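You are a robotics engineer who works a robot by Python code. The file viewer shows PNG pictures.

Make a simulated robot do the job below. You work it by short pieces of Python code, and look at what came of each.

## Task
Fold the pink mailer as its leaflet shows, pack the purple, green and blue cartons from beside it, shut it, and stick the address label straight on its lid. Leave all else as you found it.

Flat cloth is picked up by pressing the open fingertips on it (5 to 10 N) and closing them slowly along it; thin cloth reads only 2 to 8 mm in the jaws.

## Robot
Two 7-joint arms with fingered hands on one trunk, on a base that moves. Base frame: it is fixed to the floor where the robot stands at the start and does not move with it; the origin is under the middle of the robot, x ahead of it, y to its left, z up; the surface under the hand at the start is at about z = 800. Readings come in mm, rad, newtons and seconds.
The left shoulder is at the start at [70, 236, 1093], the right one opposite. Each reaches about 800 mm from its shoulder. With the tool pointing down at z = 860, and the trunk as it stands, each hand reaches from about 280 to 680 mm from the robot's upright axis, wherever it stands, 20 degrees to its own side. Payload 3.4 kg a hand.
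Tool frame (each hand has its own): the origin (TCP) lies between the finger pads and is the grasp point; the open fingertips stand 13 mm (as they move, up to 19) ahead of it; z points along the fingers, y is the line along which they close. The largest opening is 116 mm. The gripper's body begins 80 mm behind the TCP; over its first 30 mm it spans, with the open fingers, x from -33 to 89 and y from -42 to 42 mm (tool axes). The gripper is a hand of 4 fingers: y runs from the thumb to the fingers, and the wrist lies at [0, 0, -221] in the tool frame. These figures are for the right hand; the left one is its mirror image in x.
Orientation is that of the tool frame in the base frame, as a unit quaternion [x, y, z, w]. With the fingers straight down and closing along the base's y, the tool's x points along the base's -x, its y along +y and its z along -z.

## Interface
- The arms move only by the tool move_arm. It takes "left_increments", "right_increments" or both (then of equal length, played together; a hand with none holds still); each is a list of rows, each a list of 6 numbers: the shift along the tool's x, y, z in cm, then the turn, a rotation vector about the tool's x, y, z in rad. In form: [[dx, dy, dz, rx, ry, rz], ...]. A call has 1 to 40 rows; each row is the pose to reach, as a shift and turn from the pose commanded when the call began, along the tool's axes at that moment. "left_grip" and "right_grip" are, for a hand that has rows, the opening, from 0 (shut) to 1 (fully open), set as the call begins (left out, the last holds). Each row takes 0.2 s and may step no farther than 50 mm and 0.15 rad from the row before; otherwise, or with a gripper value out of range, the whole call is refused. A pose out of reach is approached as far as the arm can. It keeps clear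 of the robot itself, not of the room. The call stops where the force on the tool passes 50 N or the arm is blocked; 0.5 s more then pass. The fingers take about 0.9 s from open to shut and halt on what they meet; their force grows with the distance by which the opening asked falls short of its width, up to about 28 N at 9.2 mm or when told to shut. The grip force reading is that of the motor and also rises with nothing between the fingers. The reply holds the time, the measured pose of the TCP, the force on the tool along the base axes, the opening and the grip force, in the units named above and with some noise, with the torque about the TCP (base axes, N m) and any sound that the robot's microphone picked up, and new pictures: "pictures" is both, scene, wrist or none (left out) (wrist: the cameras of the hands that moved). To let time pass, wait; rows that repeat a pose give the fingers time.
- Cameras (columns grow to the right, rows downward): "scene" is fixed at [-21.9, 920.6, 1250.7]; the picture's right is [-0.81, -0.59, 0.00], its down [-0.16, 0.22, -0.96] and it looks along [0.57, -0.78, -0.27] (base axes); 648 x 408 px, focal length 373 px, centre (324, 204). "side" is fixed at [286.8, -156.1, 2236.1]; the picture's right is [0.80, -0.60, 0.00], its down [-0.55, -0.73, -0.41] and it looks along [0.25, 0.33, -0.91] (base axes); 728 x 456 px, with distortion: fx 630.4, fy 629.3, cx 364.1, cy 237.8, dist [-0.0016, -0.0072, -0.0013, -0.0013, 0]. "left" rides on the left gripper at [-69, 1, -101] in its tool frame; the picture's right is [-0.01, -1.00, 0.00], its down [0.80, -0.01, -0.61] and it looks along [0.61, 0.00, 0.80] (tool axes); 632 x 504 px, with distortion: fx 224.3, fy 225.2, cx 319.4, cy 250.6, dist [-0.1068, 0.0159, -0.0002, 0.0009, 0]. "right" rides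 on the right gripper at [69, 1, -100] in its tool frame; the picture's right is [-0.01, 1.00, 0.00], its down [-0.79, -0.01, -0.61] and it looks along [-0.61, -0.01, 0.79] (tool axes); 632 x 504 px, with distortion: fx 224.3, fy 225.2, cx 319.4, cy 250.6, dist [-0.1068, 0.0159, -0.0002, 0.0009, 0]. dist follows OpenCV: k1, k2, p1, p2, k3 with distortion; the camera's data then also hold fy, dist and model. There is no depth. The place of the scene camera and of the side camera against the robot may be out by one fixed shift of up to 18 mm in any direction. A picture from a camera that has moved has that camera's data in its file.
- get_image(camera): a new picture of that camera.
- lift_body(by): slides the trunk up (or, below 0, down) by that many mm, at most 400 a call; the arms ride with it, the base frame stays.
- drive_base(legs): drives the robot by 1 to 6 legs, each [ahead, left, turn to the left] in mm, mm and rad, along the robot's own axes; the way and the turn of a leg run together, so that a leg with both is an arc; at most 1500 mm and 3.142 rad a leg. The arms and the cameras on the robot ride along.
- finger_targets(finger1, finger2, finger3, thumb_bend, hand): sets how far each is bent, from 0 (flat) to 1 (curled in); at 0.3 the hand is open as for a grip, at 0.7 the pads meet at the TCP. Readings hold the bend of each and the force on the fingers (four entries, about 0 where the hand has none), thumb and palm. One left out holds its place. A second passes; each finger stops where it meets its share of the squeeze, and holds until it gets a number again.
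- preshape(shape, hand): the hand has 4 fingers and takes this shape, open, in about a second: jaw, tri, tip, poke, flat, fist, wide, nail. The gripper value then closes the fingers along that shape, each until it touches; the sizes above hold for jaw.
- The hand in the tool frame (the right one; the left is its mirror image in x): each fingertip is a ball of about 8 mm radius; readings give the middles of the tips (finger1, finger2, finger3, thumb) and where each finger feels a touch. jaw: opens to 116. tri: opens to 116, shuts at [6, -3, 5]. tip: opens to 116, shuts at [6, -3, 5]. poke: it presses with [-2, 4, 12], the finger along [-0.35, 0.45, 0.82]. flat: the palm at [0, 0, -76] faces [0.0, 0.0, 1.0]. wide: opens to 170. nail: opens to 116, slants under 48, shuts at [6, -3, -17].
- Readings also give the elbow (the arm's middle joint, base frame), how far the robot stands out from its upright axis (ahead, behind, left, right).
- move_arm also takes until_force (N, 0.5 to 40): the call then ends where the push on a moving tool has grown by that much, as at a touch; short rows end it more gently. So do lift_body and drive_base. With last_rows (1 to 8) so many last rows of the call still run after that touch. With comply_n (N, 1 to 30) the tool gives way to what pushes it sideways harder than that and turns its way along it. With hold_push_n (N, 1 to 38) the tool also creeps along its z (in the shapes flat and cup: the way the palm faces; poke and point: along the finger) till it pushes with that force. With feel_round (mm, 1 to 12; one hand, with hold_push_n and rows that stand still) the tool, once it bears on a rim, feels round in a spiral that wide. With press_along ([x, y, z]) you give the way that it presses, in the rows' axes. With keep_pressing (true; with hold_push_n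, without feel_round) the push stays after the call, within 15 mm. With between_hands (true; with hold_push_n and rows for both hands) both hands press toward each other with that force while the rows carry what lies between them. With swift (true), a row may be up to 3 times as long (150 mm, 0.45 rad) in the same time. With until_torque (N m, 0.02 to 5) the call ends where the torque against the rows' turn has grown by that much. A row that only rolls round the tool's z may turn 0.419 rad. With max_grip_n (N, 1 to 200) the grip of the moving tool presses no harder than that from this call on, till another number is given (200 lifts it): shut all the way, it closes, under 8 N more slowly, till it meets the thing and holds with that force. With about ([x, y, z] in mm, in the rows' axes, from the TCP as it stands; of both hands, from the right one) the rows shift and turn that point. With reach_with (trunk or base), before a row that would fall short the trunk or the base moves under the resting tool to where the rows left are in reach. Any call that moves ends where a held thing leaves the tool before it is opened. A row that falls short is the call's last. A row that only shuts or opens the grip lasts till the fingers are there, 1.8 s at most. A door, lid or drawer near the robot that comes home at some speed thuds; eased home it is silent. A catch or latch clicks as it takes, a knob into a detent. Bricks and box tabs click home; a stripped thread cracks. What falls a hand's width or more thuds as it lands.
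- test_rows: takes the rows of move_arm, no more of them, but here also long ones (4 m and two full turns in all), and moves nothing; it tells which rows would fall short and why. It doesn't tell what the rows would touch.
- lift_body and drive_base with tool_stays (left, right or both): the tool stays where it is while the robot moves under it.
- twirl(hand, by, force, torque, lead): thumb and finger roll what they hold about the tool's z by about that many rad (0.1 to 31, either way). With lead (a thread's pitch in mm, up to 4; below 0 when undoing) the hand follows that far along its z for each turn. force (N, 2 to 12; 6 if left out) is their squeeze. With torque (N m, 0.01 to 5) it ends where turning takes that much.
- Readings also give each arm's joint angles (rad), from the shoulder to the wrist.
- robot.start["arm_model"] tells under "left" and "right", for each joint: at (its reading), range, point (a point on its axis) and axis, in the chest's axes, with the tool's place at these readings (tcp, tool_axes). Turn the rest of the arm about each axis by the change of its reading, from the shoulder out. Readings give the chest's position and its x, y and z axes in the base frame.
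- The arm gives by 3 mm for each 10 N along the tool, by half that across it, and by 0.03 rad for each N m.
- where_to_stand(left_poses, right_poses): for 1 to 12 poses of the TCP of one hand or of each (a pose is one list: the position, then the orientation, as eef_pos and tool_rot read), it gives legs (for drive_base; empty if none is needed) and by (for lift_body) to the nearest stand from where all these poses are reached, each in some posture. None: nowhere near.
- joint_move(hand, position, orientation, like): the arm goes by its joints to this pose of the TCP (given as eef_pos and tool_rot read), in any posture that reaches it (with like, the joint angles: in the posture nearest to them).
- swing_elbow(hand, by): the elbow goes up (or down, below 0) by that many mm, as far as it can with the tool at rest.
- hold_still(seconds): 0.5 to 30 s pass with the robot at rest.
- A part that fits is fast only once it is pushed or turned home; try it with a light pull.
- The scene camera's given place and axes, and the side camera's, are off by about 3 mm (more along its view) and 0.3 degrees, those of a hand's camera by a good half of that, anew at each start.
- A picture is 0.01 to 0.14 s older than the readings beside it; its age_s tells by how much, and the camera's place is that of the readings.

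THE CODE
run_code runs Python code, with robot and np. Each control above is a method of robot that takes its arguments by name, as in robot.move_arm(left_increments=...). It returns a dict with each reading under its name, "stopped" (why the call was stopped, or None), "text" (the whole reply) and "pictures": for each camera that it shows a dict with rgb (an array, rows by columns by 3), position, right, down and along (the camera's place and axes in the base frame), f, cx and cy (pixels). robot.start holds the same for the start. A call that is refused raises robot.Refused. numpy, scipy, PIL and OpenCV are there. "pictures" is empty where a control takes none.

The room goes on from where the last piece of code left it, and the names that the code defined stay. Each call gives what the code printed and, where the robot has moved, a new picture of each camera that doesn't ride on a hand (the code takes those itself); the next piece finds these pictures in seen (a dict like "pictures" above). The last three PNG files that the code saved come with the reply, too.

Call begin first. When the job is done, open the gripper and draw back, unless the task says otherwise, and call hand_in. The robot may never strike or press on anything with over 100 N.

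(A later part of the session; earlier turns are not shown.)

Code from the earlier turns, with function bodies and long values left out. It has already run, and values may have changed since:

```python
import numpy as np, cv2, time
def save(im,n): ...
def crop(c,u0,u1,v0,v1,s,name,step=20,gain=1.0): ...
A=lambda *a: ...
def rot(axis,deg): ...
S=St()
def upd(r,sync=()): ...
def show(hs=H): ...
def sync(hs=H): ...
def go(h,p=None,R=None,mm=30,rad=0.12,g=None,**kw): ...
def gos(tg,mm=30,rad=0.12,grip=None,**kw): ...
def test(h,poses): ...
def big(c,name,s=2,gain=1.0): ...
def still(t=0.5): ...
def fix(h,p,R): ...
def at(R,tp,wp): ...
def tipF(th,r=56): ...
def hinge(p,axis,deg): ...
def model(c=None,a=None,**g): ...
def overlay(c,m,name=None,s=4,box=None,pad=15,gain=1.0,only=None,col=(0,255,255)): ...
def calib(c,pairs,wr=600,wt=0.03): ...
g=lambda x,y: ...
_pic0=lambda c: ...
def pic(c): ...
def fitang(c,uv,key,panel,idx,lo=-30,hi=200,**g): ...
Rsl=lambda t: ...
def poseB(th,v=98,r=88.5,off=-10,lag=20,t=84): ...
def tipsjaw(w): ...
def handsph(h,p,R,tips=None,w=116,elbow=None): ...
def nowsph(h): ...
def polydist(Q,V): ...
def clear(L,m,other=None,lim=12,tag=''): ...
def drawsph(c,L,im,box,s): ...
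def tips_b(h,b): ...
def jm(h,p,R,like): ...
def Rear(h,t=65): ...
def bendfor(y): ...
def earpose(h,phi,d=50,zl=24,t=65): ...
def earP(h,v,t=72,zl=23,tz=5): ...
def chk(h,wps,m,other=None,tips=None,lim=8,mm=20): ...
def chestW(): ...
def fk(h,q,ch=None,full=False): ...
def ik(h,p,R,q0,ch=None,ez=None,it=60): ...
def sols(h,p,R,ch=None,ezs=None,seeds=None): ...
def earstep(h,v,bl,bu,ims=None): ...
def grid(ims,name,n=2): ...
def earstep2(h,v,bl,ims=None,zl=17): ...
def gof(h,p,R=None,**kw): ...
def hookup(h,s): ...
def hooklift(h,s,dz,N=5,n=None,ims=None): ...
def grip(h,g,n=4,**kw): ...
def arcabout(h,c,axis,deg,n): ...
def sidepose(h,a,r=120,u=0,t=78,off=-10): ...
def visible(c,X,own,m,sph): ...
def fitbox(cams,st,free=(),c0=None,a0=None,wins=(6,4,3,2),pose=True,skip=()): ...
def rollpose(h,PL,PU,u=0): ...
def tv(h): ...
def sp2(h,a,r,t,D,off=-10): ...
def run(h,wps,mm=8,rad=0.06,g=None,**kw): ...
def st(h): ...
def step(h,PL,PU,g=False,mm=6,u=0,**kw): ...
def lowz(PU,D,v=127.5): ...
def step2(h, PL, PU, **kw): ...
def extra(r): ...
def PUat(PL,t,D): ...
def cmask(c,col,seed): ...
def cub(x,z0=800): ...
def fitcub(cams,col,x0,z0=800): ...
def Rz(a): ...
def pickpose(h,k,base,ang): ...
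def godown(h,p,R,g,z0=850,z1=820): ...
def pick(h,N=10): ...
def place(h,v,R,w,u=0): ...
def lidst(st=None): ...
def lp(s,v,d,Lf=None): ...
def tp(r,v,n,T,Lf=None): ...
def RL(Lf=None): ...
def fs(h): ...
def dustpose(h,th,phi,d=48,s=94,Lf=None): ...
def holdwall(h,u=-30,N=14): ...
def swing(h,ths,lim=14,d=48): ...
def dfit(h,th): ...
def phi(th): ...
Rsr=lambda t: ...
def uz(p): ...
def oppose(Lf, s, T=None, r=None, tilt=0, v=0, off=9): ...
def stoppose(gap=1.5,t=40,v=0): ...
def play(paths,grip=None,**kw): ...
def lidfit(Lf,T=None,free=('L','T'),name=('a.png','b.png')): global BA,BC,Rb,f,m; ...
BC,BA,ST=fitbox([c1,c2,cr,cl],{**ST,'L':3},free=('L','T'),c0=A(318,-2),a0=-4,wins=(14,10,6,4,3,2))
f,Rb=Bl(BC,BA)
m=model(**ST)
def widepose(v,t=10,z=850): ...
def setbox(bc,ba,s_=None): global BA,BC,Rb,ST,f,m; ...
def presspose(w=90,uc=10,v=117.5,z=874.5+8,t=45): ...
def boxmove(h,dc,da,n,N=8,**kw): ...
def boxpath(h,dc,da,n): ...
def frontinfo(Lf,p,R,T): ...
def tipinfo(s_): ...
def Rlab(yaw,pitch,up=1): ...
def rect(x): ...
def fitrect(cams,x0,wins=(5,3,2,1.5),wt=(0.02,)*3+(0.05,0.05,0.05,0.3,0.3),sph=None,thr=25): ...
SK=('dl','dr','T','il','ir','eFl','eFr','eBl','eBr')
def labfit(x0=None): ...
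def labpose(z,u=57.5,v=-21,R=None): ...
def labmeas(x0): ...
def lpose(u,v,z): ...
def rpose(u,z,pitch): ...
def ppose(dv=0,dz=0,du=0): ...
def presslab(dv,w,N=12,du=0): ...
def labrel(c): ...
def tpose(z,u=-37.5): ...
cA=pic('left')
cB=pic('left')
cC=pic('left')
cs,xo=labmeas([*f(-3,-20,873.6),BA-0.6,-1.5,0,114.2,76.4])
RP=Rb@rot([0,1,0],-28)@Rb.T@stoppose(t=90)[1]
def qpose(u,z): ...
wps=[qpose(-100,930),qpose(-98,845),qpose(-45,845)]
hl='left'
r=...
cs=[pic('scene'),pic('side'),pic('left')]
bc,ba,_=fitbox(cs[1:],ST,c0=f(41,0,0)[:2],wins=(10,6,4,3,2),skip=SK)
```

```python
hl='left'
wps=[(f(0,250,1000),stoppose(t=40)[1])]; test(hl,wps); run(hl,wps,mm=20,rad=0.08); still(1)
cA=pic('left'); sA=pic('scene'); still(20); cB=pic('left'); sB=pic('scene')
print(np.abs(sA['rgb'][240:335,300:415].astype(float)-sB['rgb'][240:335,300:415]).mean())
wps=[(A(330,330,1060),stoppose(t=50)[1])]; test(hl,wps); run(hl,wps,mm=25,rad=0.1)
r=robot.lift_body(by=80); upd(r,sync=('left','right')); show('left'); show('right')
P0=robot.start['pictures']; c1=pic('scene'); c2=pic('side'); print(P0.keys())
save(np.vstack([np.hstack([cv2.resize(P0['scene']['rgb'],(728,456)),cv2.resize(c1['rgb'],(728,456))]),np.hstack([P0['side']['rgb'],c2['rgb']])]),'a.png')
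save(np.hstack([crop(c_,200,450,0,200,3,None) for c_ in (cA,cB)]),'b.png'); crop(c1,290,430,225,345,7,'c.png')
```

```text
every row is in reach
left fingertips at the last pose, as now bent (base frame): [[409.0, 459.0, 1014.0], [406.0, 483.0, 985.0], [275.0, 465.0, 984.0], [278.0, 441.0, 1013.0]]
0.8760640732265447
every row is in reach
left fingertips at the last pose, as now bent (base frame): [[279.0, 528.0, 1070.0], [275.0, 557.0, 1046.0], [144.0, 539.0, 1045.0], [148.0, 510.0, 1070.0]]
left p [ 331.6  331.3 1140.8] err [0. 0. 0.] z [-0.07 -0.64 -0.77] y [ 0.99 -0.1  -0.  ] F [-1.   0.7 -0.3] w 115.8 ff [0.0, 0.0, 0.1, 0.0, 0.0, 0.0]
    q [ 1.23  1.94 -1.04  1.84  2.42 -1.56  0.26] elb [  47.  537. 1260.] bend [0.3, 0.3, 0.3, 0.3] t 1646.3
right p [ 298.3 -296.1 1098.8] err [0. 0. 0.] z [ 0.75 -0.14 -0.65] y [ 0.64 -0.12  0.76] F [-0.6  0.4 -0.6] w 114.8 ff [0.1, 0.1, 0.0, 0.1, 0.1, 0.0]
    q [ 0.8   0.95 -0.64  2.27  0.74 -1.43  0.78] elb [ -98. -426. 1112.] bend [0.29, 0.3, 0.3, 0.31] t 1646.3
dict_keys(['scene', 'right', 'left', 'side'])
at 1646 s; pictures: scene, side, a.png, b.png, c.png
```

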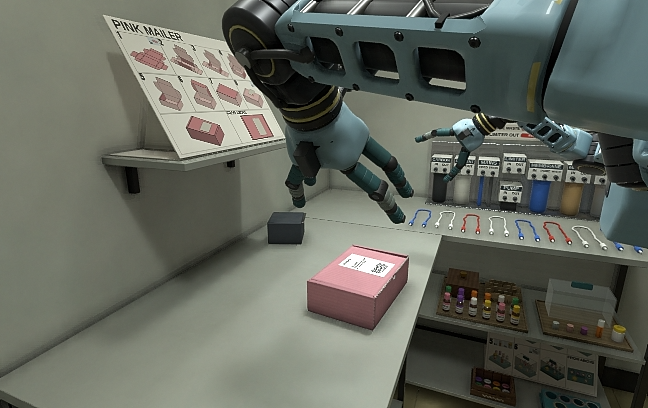

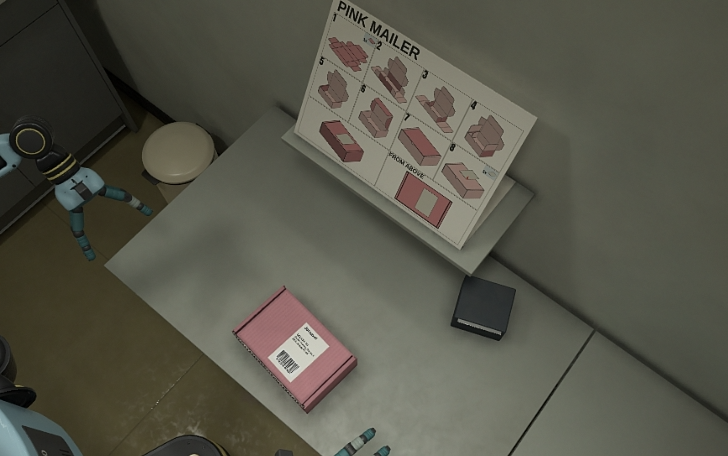

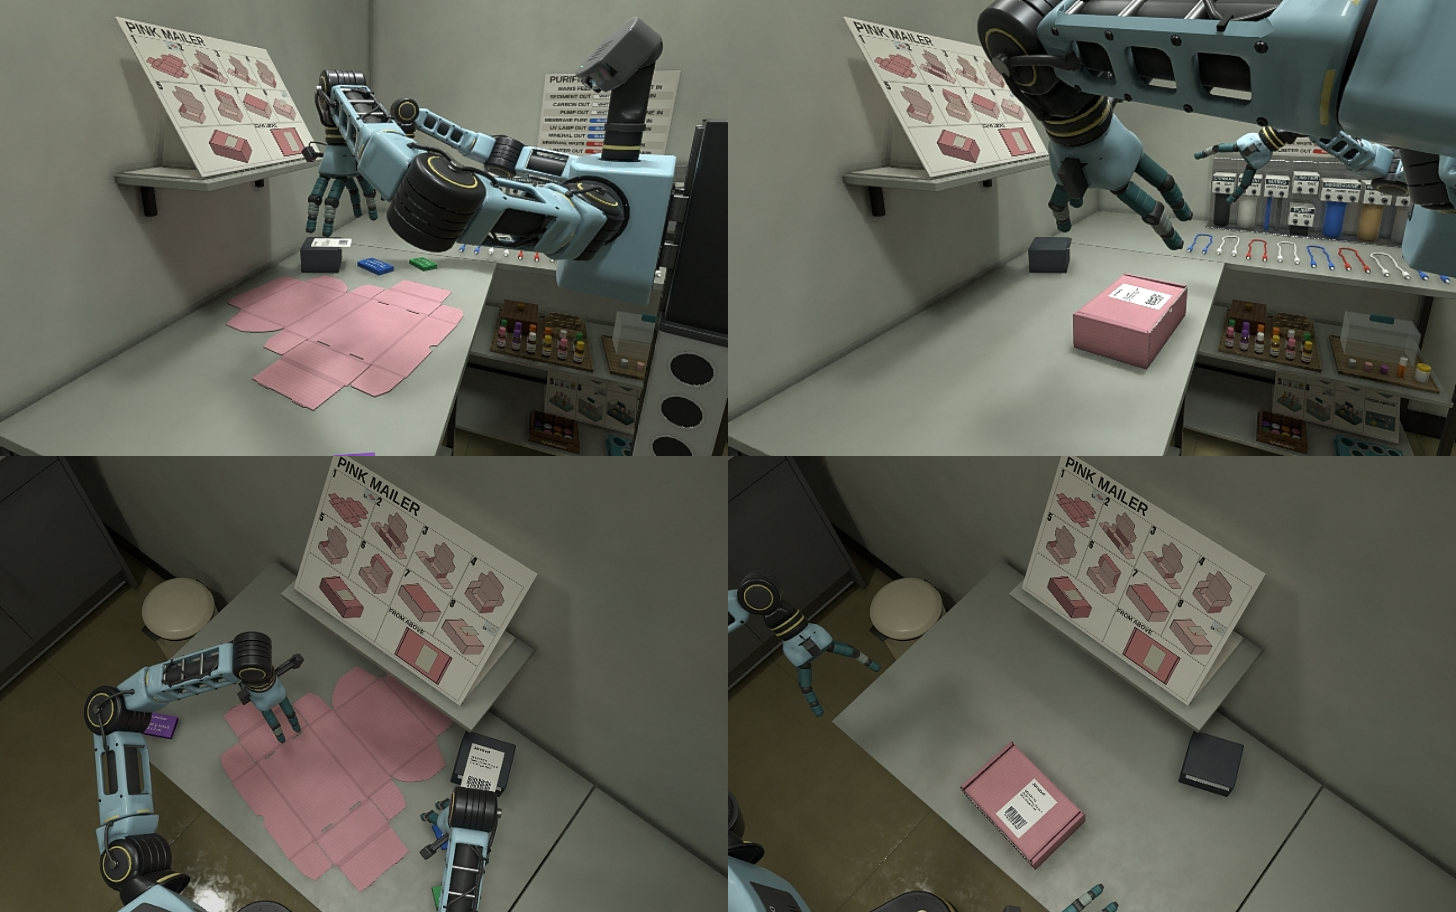

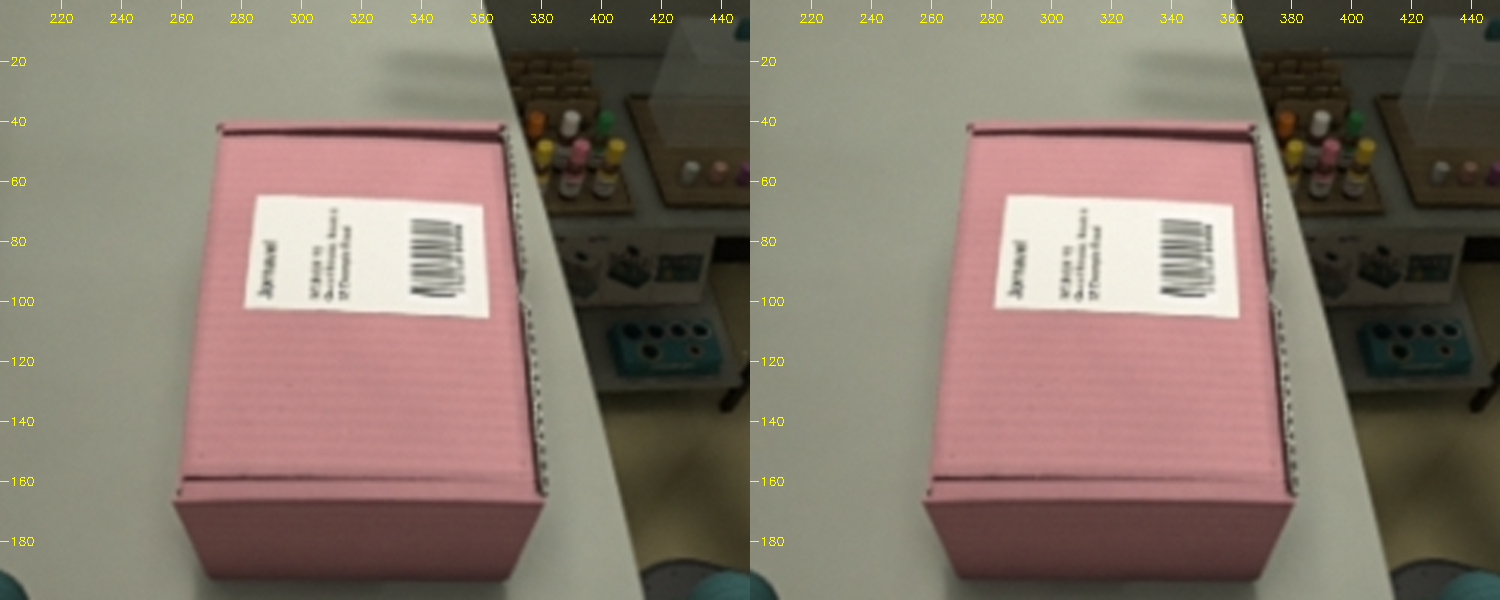

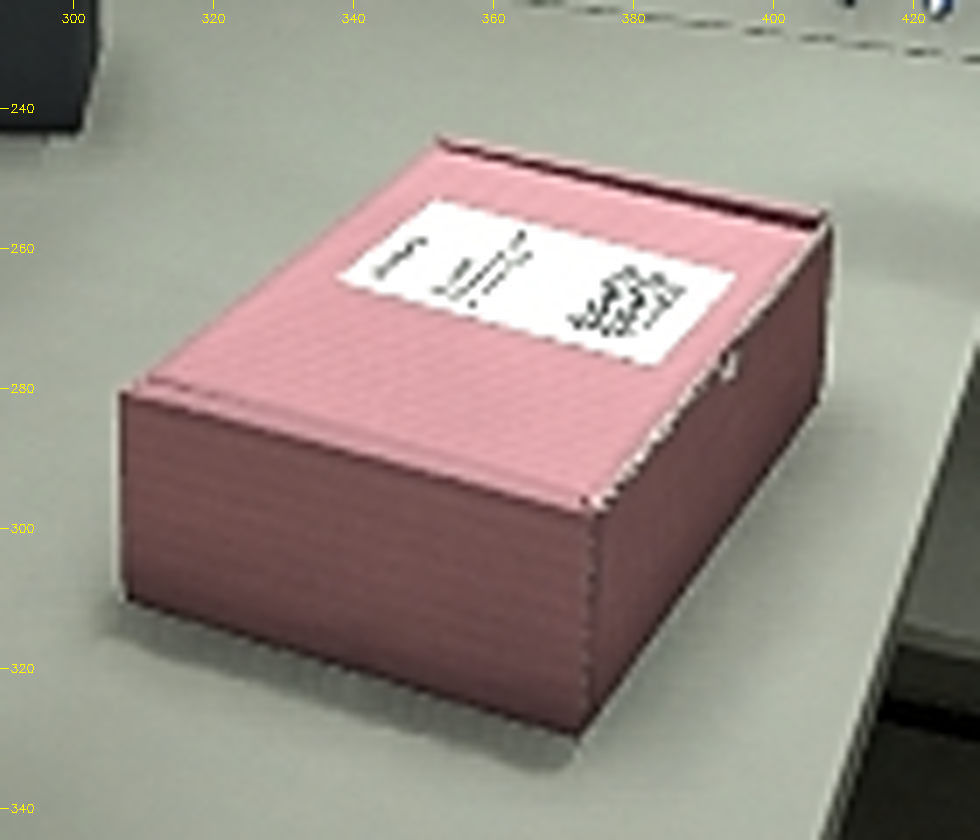

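Request:
hand_in()

```text
Handed in.
```

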